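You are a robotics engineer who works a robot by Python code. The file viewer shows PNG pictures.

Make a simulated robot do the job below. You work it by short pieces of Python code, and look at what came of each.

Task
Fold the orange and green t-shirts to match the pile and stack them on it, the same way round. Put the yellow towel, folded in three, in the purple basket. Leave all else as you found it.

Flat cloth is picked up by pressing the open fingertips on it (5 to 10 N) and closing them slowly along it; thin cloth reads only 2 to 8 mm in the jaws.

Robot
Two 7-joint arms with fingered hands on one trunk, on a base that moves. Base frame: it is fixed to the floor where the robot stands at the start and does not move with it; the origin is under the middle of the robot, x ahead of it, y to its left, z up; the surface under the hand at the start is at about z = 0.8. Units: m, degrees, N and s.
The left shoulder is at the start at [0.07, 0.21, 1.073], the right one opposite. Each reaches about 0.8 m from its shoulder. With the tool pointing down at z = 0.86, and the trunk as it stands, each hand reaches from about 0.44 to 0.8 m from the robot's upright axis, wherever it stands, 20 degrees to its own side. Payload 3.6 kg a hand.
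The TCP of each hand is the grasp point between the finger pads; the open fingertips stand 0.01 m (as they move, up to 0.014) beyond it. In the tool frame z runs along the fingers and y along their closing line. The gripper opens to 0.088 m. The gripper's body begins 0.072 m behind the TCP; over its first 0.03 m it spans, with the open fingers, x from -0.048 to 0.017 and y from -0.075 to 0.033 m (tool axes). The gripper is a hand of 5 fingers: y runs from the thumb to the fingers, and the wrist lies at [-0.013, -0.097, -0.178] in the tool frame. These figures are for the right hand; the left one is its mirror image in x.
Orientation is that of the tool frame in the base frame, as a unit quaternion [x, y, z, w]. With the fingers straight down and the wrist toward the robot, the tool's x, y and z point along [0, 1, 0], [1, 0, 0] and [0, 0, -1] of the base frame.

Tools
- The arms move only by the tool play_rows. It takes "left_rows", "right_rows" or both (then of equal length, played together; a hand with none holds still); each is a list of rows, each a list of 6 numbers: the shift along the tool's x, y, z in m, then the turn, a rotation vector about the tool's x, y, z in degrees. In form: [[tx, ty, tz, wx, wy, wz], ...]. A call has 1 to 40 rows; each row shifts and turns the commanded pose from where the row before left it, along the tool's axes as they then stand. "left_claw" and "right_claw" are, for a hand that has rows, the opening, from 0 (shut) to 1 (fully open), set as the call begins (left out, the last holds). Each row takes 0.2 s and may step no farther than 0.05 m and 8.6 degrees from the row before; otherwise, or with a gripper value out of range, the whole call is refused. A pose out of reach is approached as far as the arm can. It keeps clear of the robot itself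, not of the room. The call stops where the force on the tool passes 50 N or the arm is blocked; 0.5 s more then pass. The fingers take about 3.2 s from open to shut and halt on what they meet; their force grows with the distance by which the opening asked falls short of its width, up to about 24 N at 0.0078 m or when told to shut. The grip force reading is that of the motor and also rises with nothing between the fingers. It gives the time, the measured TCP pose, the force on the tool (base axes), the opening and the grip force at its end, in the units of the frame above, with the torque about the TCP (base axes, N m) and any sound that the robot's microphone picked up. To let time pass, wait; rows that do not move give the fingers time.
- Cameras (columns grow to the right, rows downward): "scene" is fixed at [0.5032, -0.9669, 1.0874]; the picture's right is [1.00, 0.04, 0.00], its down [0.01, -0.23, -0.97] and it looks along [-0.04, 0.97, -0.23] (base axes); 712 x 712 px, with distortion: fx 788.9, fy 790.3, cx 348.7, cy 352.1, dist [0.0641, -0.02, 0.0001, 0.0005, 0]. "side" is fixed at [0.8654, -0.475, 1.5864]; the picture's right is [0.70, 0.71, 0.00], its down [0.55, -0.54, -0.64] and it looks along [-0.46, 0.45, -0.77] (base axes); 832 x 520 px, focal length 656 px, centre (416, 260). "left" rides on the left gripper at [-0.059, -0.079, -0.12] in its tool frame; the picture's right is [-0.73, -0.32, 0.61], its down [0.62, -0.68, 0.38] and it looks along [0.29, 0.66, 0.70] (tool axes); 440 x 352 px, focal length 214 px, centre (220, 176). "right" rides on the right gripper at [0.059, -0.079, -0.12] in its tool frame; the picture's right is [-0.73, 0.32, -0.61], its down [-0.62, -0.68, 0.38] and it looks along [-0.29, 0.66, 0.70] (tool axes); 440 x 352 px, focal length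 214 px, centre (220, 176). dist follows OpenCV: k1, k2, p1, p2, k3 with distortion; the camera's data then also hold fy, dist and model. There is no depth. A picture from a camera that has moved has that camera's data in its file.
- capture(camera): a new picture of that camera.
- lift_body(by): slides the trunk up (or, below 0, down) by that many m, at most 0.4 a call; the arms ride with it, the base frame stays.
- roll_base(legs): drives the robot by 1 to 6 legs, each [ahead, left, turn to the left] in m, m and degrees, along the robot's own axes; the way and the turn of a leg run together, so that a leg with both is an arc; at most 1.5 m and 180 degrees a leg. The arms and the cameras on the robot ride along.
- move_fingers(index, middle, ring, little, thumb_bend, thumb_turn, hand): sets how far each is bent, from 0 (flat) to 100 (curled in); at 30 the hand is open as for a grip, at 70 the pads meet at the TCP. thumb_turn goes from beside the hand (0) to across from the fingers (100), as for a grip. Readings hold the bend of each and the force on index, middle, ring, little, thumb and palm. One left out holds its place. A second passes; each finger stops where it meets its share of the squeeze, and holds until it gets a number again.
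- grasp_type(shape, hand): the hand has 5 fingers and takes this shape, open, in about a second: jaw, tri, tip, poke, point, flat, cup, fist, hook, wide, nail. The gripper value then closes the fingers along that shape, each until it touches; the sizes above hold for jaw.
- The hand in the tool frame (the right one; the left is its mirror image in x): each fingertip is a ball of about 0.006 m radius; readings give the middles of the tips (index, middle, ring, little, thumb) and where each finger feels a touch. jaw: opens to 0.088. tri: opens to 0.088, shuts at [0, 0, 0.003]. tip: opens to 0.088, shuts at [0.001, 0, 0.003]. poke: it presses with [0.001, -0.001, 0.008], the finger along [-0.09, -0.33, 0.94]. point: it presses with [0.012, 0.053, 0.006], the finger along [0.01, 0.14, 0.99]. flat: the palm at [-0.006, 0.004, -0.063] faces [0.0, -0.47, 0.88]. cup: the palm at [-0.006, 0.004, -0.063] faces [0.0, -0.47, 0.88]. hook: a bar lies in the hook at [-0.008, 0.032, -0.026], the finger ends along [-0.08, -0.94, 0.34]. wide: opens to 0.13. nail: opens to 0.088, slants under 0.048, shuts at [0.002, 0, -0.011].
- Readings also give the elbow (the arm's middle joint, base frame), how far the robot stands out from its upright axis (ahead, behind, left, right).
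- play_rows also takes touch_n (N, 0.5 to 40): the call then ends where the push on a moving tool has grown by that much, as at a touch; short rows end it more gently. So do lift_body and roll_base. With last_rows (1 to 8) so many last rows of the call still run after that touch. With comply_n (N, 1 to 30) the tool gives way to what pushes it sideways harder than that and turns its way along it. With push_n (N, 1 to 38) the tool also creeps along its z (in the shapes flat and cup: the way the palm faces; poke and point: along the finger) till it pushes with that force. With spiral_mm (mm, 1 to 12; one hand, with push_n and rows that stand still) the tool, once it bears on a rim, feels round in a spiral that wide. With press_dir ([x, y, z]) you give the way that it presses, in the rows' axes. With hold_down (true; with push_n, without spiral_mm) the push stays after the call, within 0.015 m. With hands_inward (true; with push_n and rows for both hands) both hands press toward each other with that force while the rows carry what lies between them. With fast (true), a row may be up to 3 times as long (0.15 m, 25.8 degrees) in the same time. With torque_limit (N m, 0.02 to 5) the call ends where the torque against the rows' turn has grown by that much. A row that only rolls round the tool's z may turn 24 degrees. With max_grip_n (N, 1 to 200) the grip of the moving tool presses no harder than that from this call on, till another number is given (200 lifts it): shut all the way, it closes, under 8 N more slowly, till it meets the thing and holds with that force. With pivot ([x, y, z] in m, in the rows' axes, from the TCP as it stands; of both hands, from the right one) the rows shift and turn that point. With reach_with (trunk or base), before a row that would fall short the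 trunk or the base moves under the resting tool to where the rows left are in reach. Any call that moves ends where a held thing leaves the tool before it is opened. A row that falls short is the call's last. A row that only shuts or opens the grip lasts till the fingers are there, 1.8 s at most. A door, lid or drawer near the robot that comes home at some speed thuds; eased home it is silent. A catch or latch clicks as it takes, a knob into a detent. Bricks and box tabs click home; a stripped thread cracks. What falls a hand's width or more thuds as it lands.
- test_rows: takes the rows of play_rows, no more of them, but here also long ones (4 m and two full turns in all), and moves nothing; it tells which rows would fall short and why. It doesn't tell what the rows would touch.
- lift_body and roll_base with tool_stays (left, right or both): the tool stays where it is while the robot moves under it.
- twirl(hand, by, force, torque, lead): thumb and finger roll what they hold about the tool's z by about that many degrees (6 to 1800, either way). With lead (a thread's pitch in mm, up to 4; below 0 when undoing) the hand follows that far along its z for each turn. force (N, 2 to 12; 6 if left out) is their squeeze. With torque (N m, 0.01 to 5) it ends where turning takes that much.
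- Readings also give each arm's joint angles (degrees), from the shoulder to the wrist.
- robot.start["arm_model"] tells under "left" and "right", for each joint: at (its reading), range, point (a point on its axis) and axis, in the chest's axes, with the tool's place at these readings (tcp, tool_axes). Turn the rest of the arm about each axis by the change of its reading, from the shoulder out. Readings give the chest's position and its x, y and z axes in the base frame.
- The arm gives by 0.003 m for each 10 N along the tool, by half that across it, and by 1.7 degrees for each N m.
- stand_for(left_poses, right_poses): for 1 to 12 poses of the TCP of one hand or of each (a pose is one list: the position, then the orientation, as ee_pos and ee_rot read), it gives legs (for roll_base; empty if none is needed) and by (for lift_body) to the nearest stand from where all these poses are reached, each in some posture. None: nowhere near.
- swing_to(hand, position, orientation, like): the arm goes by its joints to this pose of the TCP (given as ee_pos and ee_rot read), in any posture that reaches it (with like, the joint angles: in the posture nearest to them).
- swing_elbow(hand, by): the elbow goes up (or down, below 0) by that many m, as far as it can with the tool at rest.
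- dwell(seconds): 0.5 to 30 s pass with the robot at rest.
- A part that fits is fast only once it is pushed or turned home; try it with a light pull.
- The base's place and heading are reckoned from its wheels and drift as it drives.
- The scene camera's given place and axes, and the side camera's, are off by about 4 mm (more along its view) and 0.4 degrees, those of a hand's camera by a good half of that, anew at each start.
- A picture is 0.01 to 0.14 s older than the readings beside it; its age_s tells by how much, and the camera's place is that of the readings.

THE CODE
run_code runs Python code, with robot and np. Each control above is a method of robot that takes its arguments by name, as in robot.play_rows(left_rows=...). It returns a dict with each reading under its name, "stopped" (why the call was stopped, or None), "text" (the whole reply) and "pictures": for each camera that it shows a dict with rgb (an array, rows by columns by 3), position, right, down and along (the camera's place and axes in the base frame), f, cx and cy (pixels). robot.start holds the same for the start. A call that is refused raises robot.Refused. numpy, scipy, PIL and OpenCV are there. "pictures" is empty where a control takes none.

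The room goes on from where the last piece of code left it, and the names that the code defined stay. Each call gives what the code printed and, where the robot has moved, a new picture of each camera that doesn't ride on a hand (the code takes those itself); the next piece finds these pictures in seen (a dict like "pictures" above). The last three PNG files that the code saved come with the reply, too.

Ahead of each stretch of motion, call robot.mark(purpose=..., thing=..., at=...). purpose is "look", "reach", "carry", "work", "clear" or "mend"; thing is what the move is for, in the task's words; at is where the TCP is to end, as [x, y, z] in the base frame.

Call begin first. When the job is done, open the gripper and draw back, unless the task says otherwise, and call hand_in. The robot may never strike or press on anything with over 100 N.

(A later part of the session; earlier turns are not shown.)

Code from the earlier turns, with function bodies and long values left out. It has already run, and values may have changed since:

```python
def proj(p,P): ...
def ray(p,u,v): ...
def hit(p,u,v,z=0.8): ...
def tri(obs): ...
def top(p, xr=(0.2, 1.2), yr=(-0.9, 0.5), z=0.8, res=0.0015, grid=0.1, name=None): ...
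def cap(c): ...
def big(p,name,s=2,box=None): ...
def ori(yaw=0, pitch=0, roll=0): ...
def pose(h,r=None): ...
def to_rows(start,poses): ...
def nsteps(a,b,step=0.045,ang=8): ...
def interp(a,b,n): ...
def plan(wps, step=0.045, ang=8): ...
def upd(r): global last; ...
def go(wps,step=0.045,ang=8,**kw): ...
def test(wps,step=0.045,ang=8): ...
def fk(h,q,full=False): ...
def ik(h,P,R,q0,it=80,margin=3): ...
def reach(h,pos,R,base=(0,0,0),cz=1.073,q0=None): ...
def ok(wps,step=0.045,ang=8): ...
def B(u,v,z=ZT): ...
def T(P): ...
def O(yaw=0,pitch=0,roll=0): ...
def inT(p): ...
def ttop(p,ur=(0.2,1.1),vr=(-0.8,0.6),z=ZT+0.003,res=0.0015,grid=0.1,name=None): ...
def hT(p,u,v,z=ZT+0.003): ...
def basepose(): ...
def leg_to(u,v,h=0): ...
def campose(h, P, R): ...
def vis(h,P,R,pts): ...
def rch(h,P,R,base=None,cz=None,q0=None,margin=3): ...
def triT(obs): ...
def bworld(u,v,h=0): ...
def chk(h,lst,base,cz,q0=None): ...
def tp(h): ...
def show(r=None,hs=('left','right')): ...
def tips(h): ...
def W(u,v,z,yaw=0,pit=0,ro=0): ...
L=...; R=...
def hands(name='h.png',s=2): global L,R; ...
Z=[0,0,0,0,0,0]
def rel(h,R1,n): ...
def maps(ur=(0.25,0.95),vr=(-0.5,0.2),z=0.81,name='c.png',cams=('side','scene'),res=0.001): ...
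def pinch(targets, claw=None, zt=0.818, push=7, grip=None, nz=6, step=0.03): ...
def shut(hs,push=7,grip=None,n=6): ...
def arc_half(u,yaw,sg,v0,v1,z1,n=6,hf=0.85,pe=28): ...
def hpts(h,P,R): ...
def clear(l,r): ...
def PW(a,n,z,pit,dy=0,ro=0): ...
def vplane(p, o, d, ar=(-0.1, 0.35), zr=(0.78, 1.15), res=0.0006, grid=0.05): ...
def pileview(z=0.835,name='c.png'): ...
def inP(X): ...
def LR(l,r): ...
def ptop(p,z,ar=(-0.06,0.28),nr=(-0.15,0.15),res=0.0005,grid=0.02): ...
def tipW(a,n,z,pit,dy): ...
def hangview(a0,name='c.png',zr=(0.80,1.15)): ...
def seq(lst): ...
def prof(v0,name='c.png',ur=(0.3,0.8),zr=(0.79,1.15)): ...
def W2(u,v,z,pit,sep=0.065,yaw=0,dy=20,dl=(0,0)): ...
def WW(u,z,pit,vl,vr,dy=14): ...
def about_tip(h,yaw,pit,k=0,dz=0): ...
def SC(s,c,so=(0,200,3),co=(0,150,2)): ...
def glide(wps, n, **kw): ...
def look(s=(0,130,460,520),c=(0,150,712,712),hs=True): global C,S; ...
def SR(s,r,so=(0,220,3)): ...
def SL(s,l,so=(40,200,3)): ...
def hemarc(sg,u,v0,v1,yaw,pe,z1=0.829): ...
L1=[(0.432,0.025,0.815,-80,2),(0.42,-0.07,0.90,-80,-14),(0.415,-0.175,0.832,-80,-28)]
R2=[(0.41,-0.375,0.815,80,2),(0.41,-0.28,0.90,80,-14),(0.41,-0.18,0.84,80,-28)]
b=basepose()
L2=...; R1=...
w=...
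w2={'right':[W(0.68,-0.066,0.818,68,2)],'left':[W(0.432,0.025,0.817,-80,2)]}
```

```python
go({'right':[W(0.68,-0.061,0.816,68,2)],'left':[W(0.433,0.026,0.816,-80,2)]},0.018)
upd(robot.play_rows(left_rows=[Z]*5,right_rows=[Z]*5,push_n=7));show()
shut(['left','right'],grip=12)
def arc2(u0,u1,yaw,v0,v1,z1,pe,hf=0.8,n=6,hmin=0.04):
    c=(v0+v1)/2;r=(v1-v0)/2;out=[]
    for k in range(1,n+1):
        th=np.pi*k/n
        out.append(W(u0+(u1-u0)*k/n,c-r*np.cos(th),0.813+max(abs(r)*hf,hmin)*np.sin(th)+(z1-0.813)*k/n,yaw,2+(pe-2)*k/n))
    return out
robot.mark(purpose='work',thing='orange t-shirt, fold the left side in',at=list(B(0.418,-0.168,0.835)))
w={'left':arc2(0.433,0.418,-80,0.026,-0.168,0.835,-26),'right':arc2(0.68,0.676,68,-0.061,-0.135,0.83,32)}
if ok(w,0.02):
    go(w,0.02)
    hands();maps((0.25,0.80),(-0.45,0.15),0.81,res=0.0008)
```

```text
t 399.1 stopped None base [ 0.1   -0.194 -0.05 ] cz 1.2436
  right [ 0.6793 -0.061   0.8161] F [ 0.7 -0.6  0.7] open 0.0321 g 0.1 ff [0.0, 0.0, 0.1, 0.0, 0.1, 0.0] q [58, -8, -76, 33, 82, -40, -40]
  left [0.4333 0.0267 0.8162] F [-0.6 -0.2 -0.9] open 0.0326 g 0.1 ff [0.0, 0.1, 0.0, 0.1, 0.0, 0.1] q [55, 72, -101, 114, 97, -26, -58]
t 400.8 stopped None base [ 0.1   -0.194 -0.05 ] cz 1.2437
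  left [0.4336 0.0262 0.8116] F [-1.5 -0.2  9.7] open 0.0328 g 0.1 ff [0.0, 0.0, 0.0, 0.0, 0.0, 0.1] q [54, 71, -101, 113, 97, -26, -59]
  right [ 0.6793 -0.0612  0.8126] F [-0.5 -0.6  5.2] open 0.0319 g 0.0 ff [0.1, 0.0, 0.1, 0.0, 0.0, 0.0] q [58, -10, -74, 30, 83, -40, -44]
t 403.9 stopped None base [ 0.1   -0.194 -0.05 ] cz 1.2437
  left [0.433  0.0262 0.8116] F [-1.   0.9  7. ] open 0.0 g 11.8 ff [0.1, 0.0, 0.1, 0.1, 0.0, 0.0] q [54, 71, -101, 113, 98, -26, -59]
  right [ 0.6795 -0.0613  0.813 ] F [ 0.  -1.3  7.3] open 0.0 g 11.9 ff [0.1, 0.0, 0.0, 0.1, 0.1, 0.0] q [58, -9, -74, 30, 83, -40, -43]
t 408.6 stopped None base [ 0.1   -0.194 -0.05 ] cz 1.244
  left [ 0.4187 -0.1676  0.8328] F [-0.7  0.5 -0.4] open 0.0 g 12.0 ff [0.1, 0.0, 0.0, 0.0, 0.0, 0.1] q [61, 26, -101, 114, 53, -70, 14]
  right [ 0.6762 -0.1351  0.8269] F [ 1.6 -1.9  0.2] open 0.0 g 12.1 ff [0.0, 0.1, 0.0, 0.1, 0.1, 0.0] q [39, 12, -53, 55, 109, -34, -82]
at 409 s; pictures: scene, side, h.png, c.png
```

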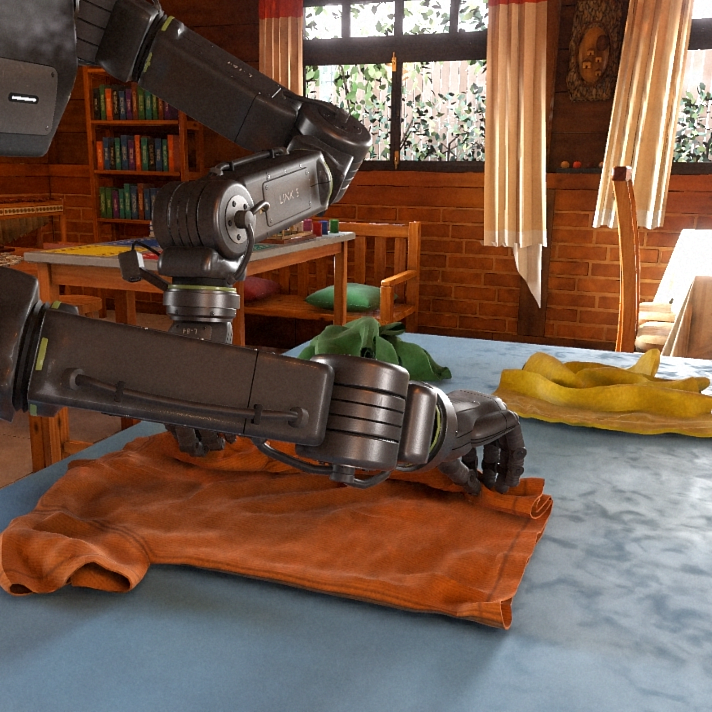

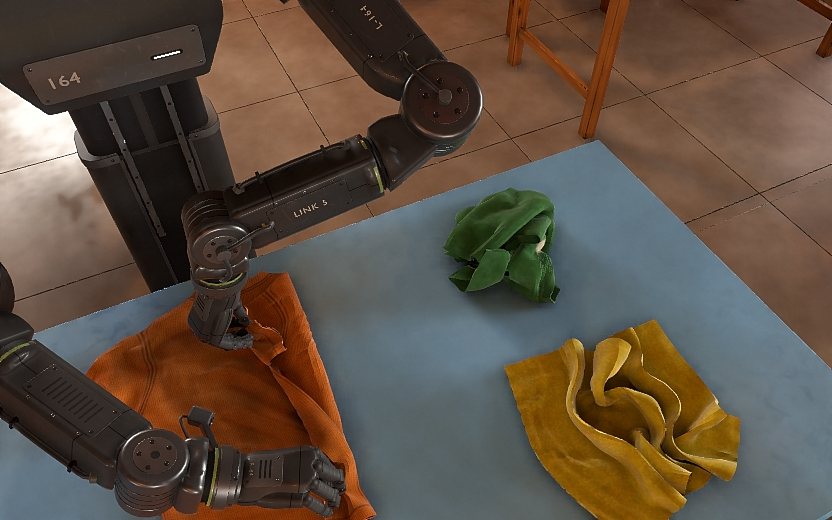

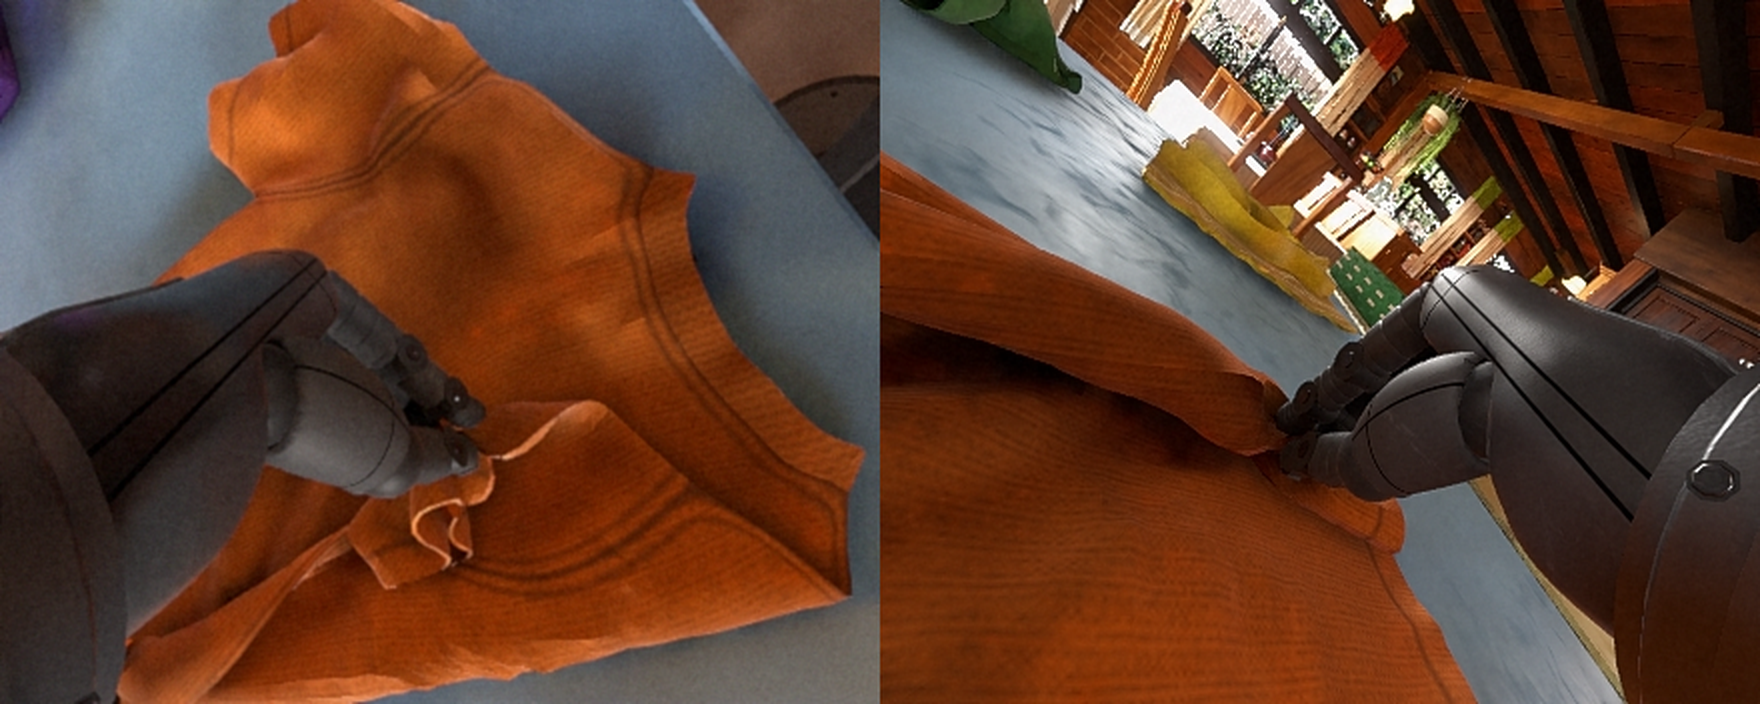

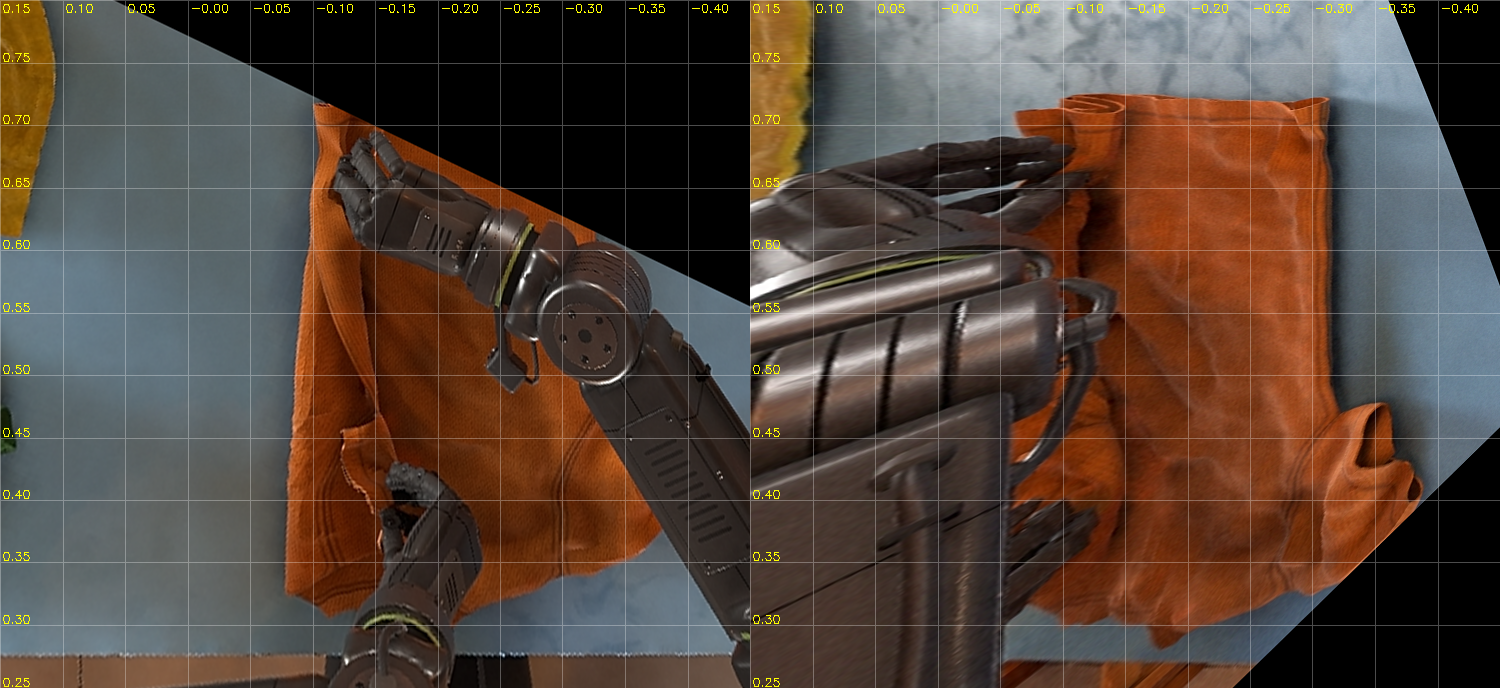

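```python
robot.mark(purpose='clear',thing='orange t-shirt, left side',at=list(B(0.42,-0.20,0.89)))
glide({'left':W(0.418,-0.185,0.84,-80,-26),'right':W(0.676,-0.15,0.833,68,32)},6,left_claw=0.38,right_claw=0.38)
w={'left':[W(0.42,-0.205,0.875,-78,-18),W(0.47,-0.17,0.92,-72,-4)],'right':[W(0.672,-0.18,0.87,68,26),W(0.56,-0.35,0.92,70,10)]}
print([clear(a,b) for a,b in zip(w['left'],w['right'])])
if ok(w,0.04):
    go(w,0.04)
    hands();maps((0.25,0.80),(-0.45,0.15),0.81,res=0.0008)
```

```text
t 410.2 stopped None base [ 0.1   -0.194 -0.05 ] cz 1.2435
  left [ 0.4185 -0.1851  0.8398] F [-1.1  0.7  0. ] open 0.0337 g 0.1 ff [0.0, 0.0, 0.0, 0.1, 0.0, 0.0] q [65, 22, -104, 113, 55, -69, 18]
  right [ 0.6762 -0.1499  0.8328] F [ 1.3 -1.4 -0.8] open 0.0326 g 0.0 ff [0.0, 0.1, 0.1, 0.1, 0.1, 0.0] q [39, 14, -52, 58, 109, -36, -81]
[0.079, 0.13]
t 412.4 stopped None base [ 0.1   -0.194 -0.05 ] cz 1.244
  left [ 0.4697 -0.1707  0.9199] F [-0.1  0.1 -0.6] open 0.0337 g 0.1 ff [0.0, 0.0, 0.0, 0.0, 0.0, 0.0] q [67, 41, -93, 124, 57, -53, 16]
  right [ 0.5593 -0.3499  0.9195] F [ 1.  -0.6 -0.5] open 0.0326 g 0.0 ff [0.1, 0.0, 0.1, 0.1, 0.0, 0.1] q [46, 61, -66, 108, 94, -40, -40]
at 412 s; pictures: scene, side, h.png, c.png
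```

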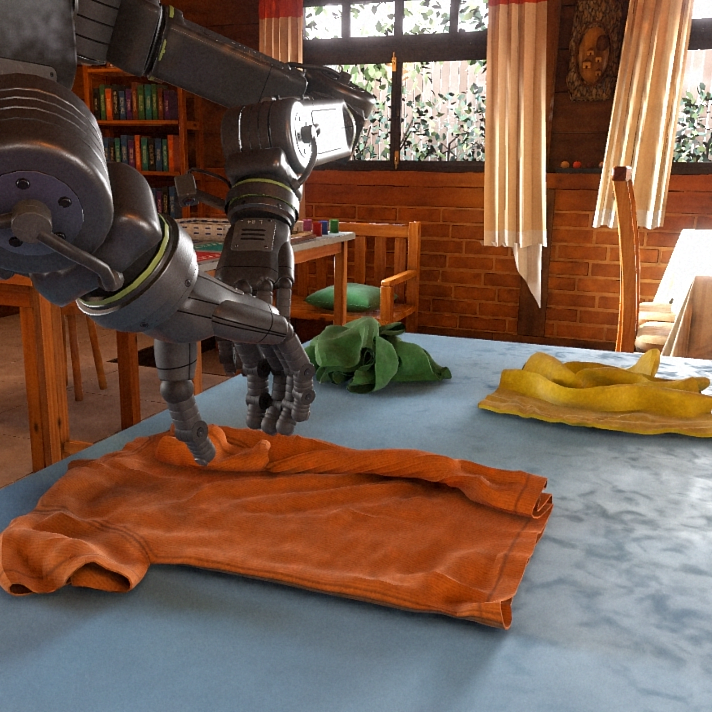

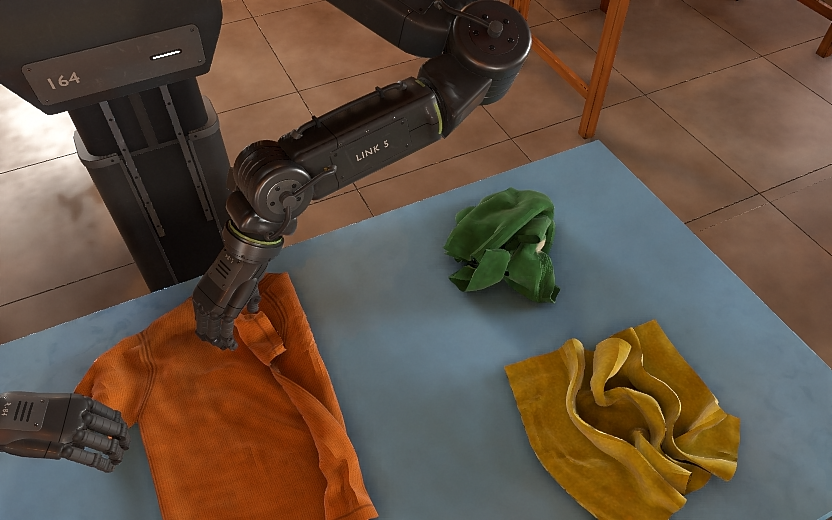

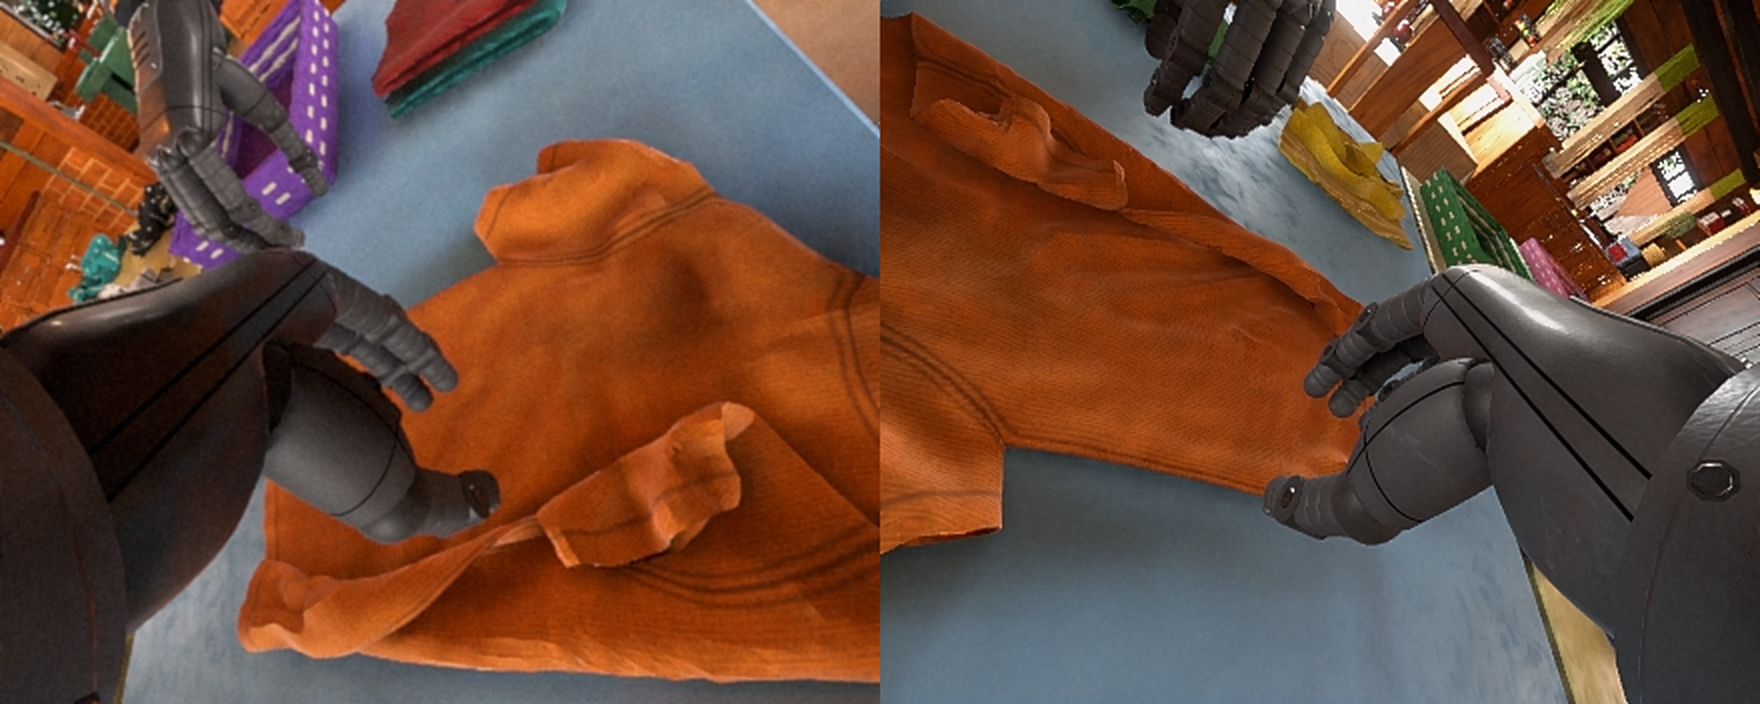

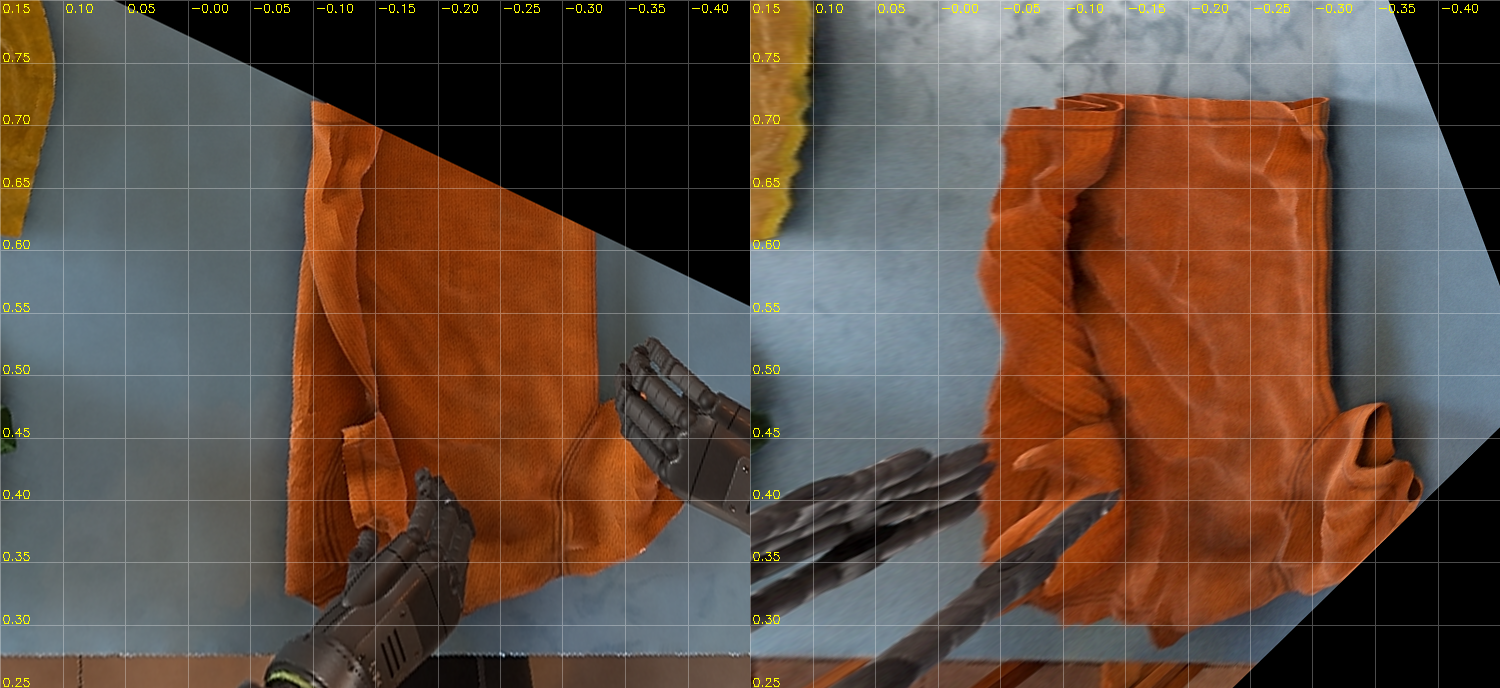

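```python
S=cap('side');C=cap('scene')
big(S,'a.png',4,(180,260,400,520))
big(C,'b.png',3,(100,400,600,560))
print(triT([(S,285,349),(C,265,441)]),triT([(S,377,517),(C,547,478)]),LR((570,567),(1125,162)),LR((738,505),(1020,98)))
```

```text
(array([ 0.466 , -0.1264,  0.8329]), array([0.0041, 0.0041])) (array([ 0.7214, -0.1018,  0.8255]), array([0.0036, 0.0036])) (array([ 0.4757, -0.1243,  0.8283]), array([0.0017, 0.0017])) (array([ 0.4064, -0.1352,  0.8344]), array([0.0078, 0.0078]))
at 412 s; pictures: a.png, b.png
```

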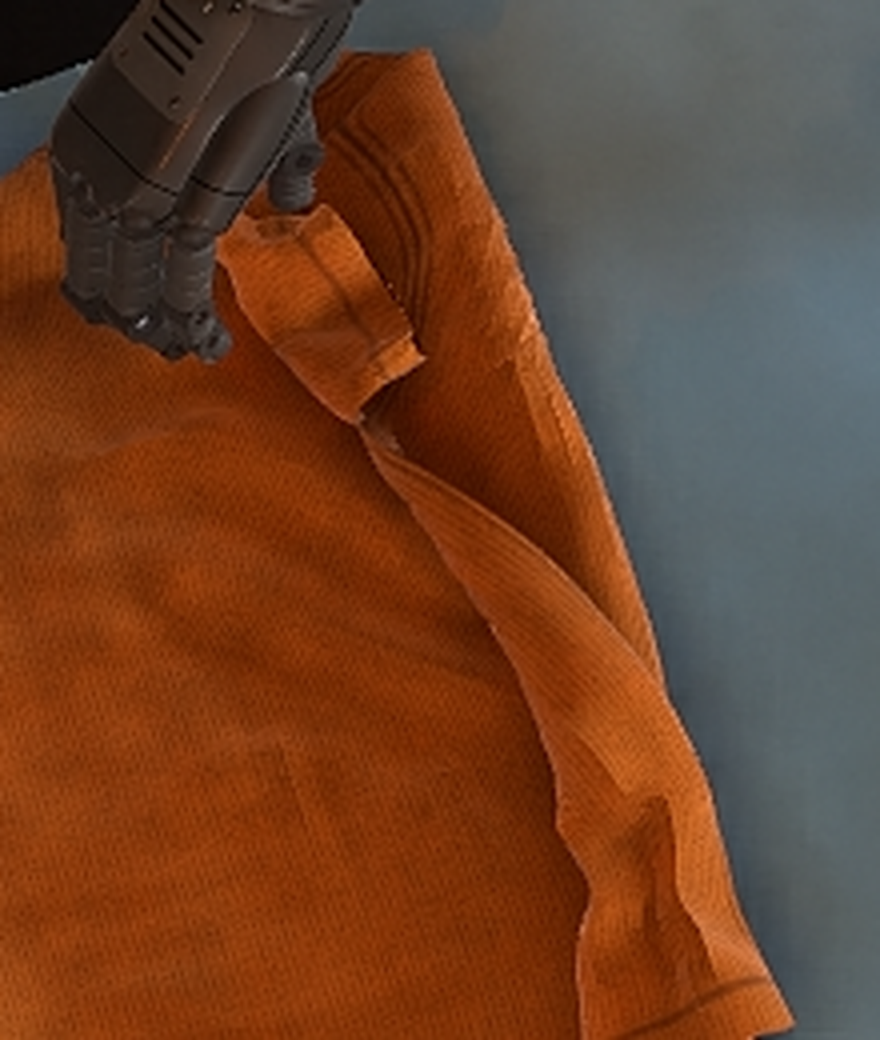

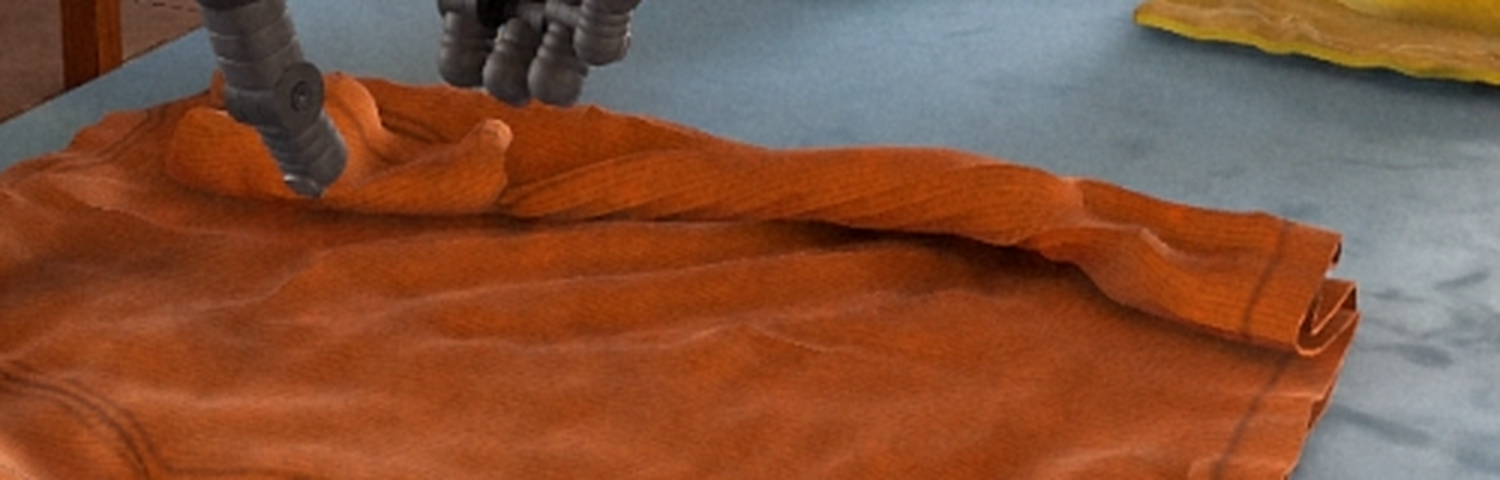

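```python
robot.mark(purpose='work',thing='orange t-shirt, smooth the left flap',at=list(B(0.68,-0.22,0.83)))
l1=[W(0.435,-0.10,0.875,-76,-12),W(0.425,-0.083,0.831,-78,-15)]
l2=[W(0.425,-0.16,0.829,-78,-15),W(0.425,-0.215,0.826,-78,-15)]
l3=[W(0.45,-0.19,0.865,-74,-15),W(0.51,-0.10,0.865,-70,-15),W(0.525,-0.083,0.831,-70,-15)]
l4=[W(0.59,-0.108,0.831,-70,-15),W(0.65,-0.14,0.829,-70,-15),W(0.675,-0.185,0.826,-70,-12)]
l5=[W(0.675,-0.24,0.855,-68,-2)]
print([clear(a,pose('right')) for a in l1+l2+l3])
if ok({'left':l1+l2+l3},0.03):
    go({'left':l1},0.035);go({'left':l2},0.02)
    go({'left':l3,'right':[W(0.53,-0.37,0.915,72,8),W(0.46,-0.385,0.90,76,4),W(0.43,-0.38,0.89,78,2)]},0.04)
    hands()
    S=cap('side');C=cap('scene');big(C,'b.png',3,(0,400,600,630))
```

```text
[0.2, 0.225, 0.158, 0.114, 0.113, 0.18, 0.202]
t 414.0 stopped None base [ 0.1   -0.194 -0.05 ] cz 1.2445
  left [ 0.4249 -0.0828  0.8311] F [-1.   0.2  0.4] open 0.0337 g 0.2 ff [0.0, 0.0, 0.1, 0.0, 0.0, 0.0] q [61, 49, -103, 123, 52, -51, 5]
t 415.8 stopped None base [ 0.1   -0.194 -0.05 ] cz 1.2447
  left [ 0.4249 -0.216   0.8264] F [-1.   1.3  0.1] open 0.0337 g 0.1 ff [0.1, 0.0, 0.0, 0.0, 0.0, 0.0] q [58, 24, -100, 112, 48, -60, 17]
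t 417.9 stopped None base [ 0.1   -0.194 -0.05 ] cz 1.2445
  left [ 0.5259 -0.0833  0.8306] F [-0.7  0.7  0.1] open 0.0337 g 0.0 ff [0.1, 0.0, 0.0, 0.1, 0.0, 0.1] q [63, 43, -97, 104, 66, -49, -5]
  right [ 0.4297 -0.3792  0.8902] F [ 1.  -0.2  0. ] open 0.0326 g 0.0 ff [0.0, 0.1, 0.0, 0.1, 0.0, 0.1] q [36, 76, -70, 128, 82, -38, -37]
at 418 s; pictures: scene, side, h.png, b.png
```

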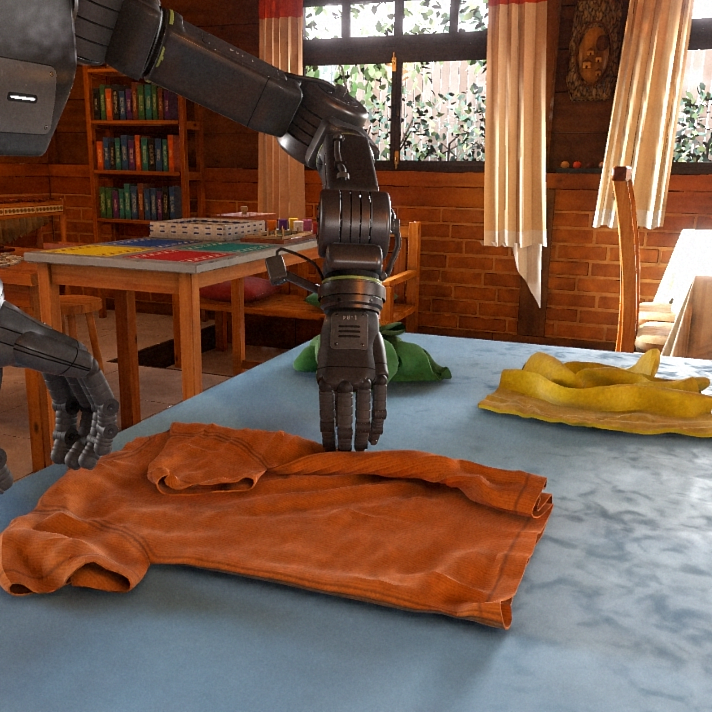

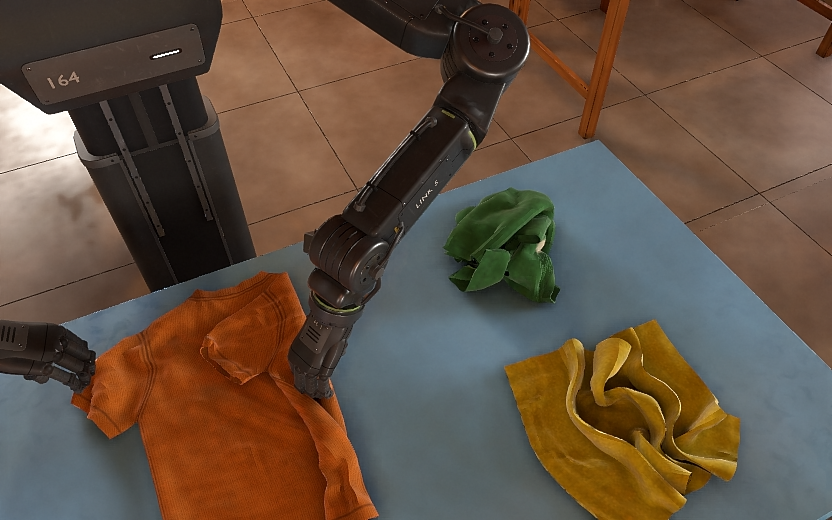

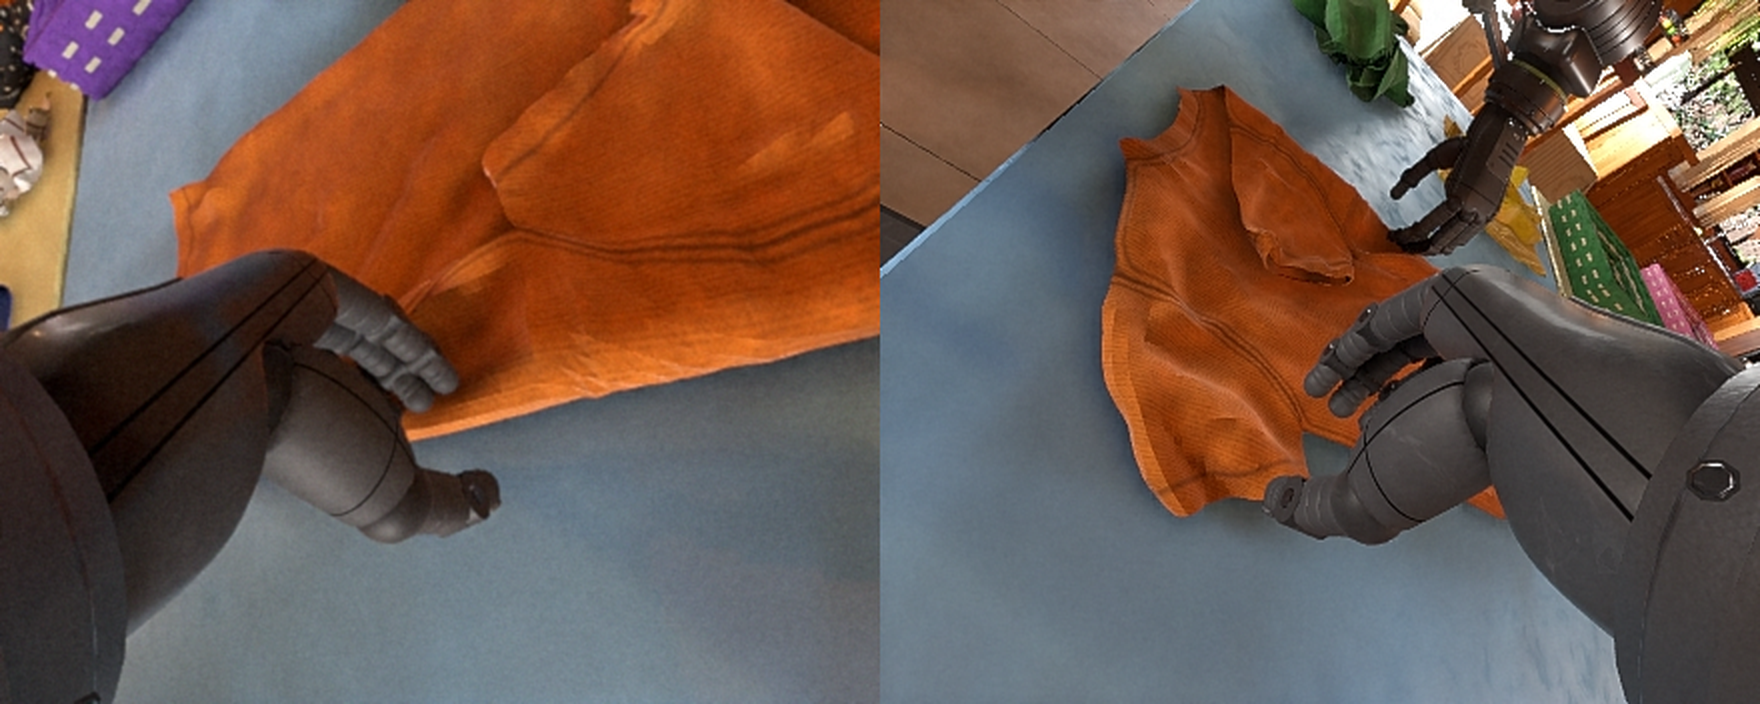

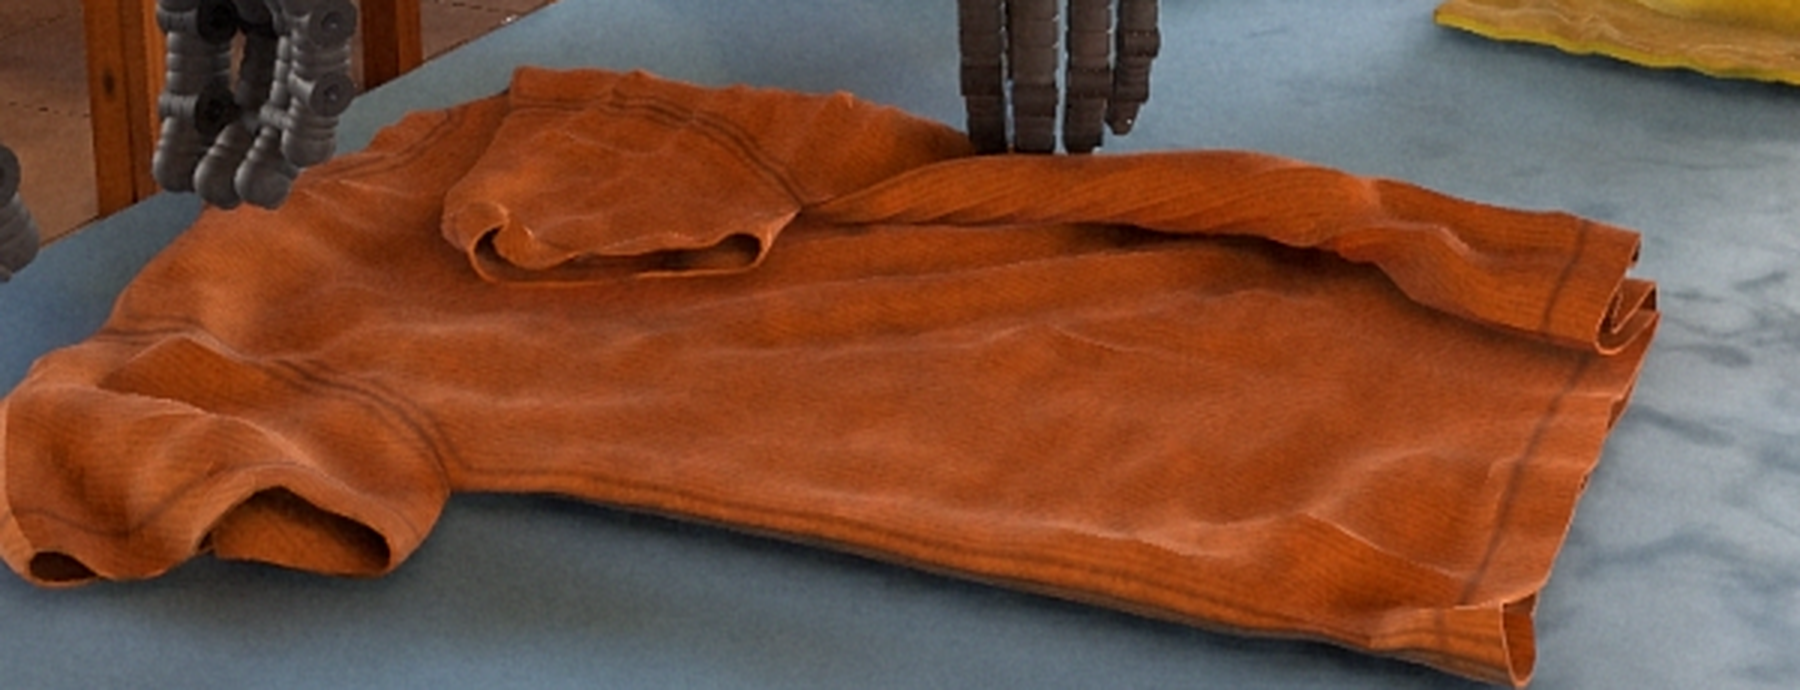

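```python
l4=[W(0.535,-0.112,0.83,-70,-15),W(0.59,-0.132,0.829,-70,-15),W(0.645,-0.148,0.828,-70,-15),W(0.668,-0.185,0.826,-70,-12),W(0.672,-0.24,0.855,-68,-2),W(0.676,-0.275,0.865,-68,2)]
if ok({'left':l4},0.02):
    go({'left':l4},0.02)
    hands()
    S=cap('side');C=cap('scene');big(C,'b.png',3,(0,400,600,630))
    a=ttop(L,(0.55,0.77),(-0.38,-0.06),0.81,0.0005,0.02,'a.png')
```

```text
t 422.4 stopped None base [ 0.1   -0.194 -0.05 ] cz 1.2442
  left [ 0.6763 -0.2747  0.8643] F [-0.7 -0.2 -0.9] open 0.0337 g 0.0 ff [0.1, 0.0, 0.0, 0.1, 0.1, 0.0] q [65, 7, -86, 58, 84, -40, -25]
at 422 s; pictures: scene, side, h.png, b.png, a.png
```

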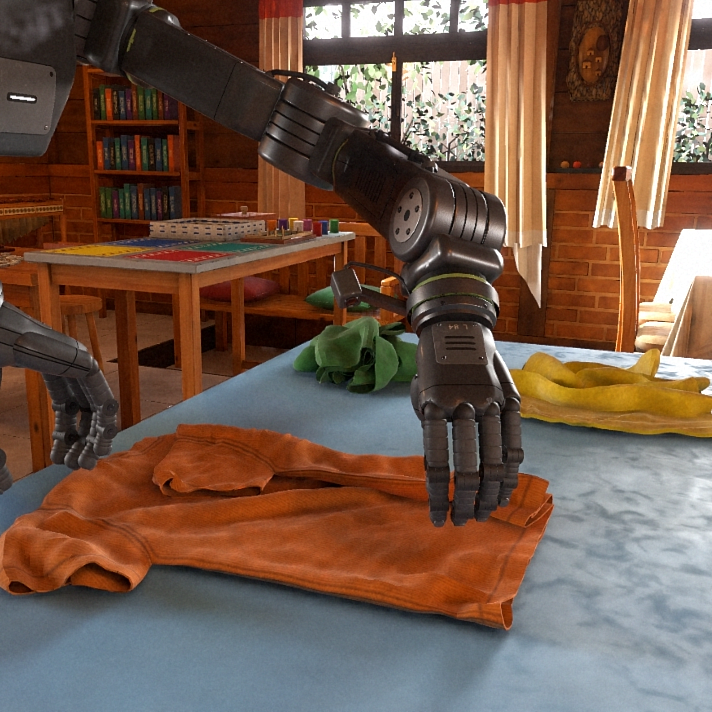

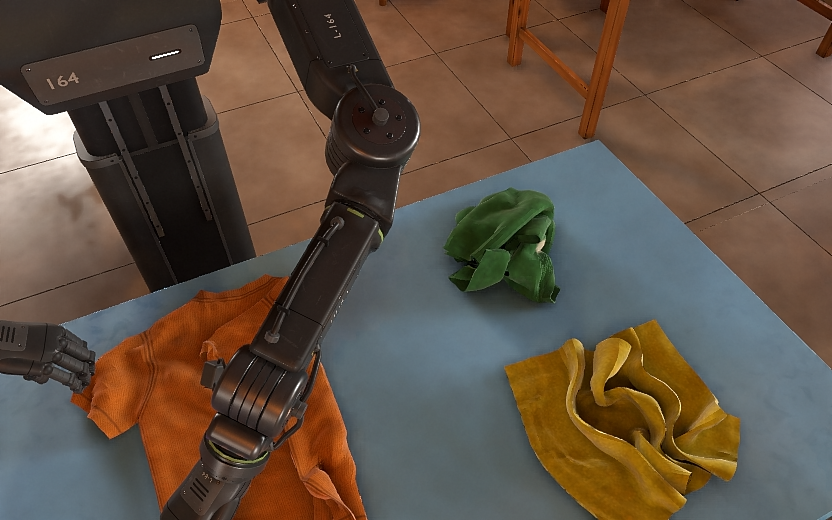

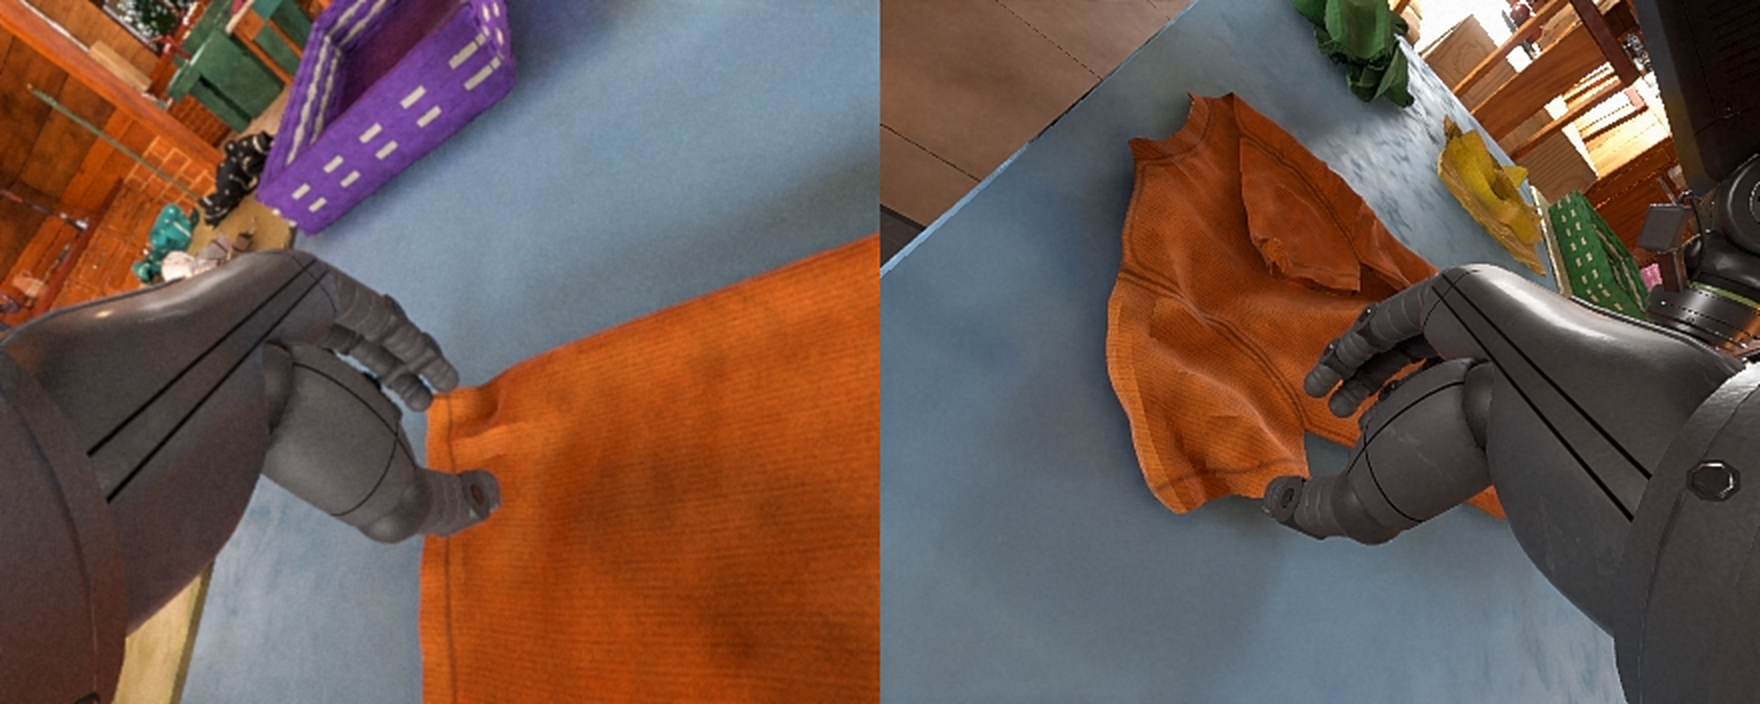

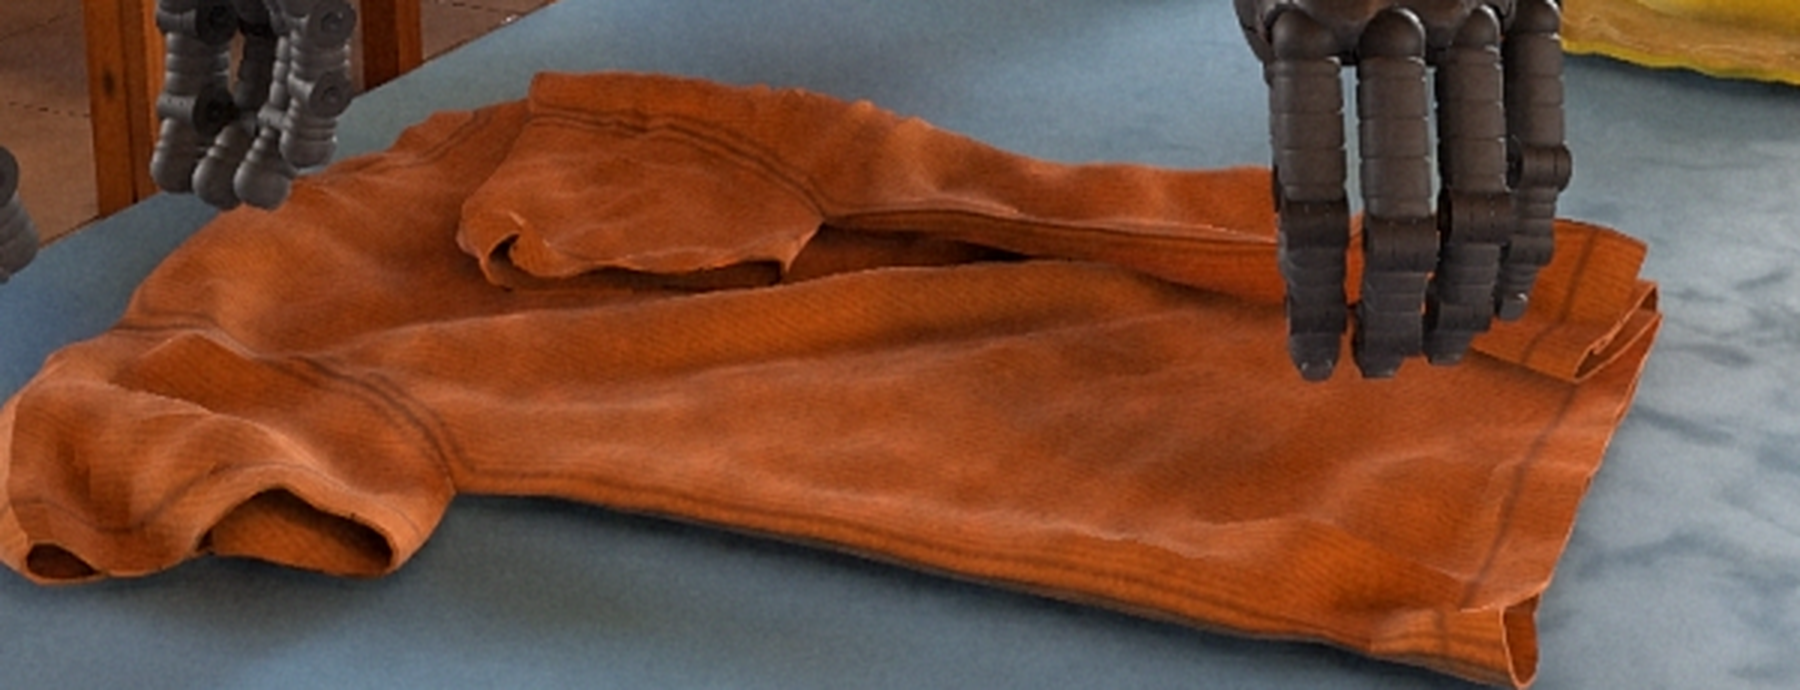

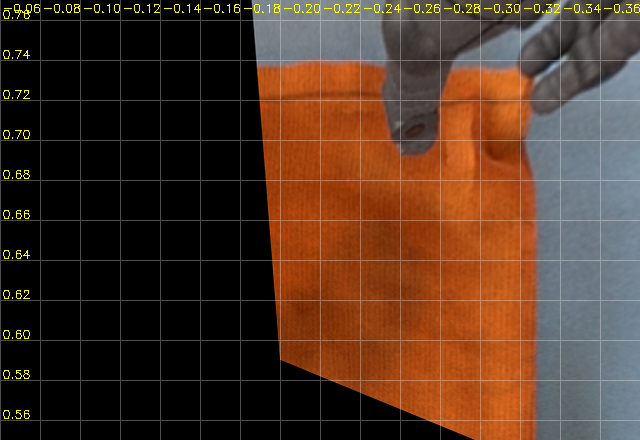

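```python
ttop(R,(0.27,0.55),(-0.45,-0.05),0.812,0.0005,0.02,'a.png')
maps((0.25,0.80),(-0.45,0.0),0.81,res=0.0007)
```

```text
at 422 s; pictures: a.png, c.png
```

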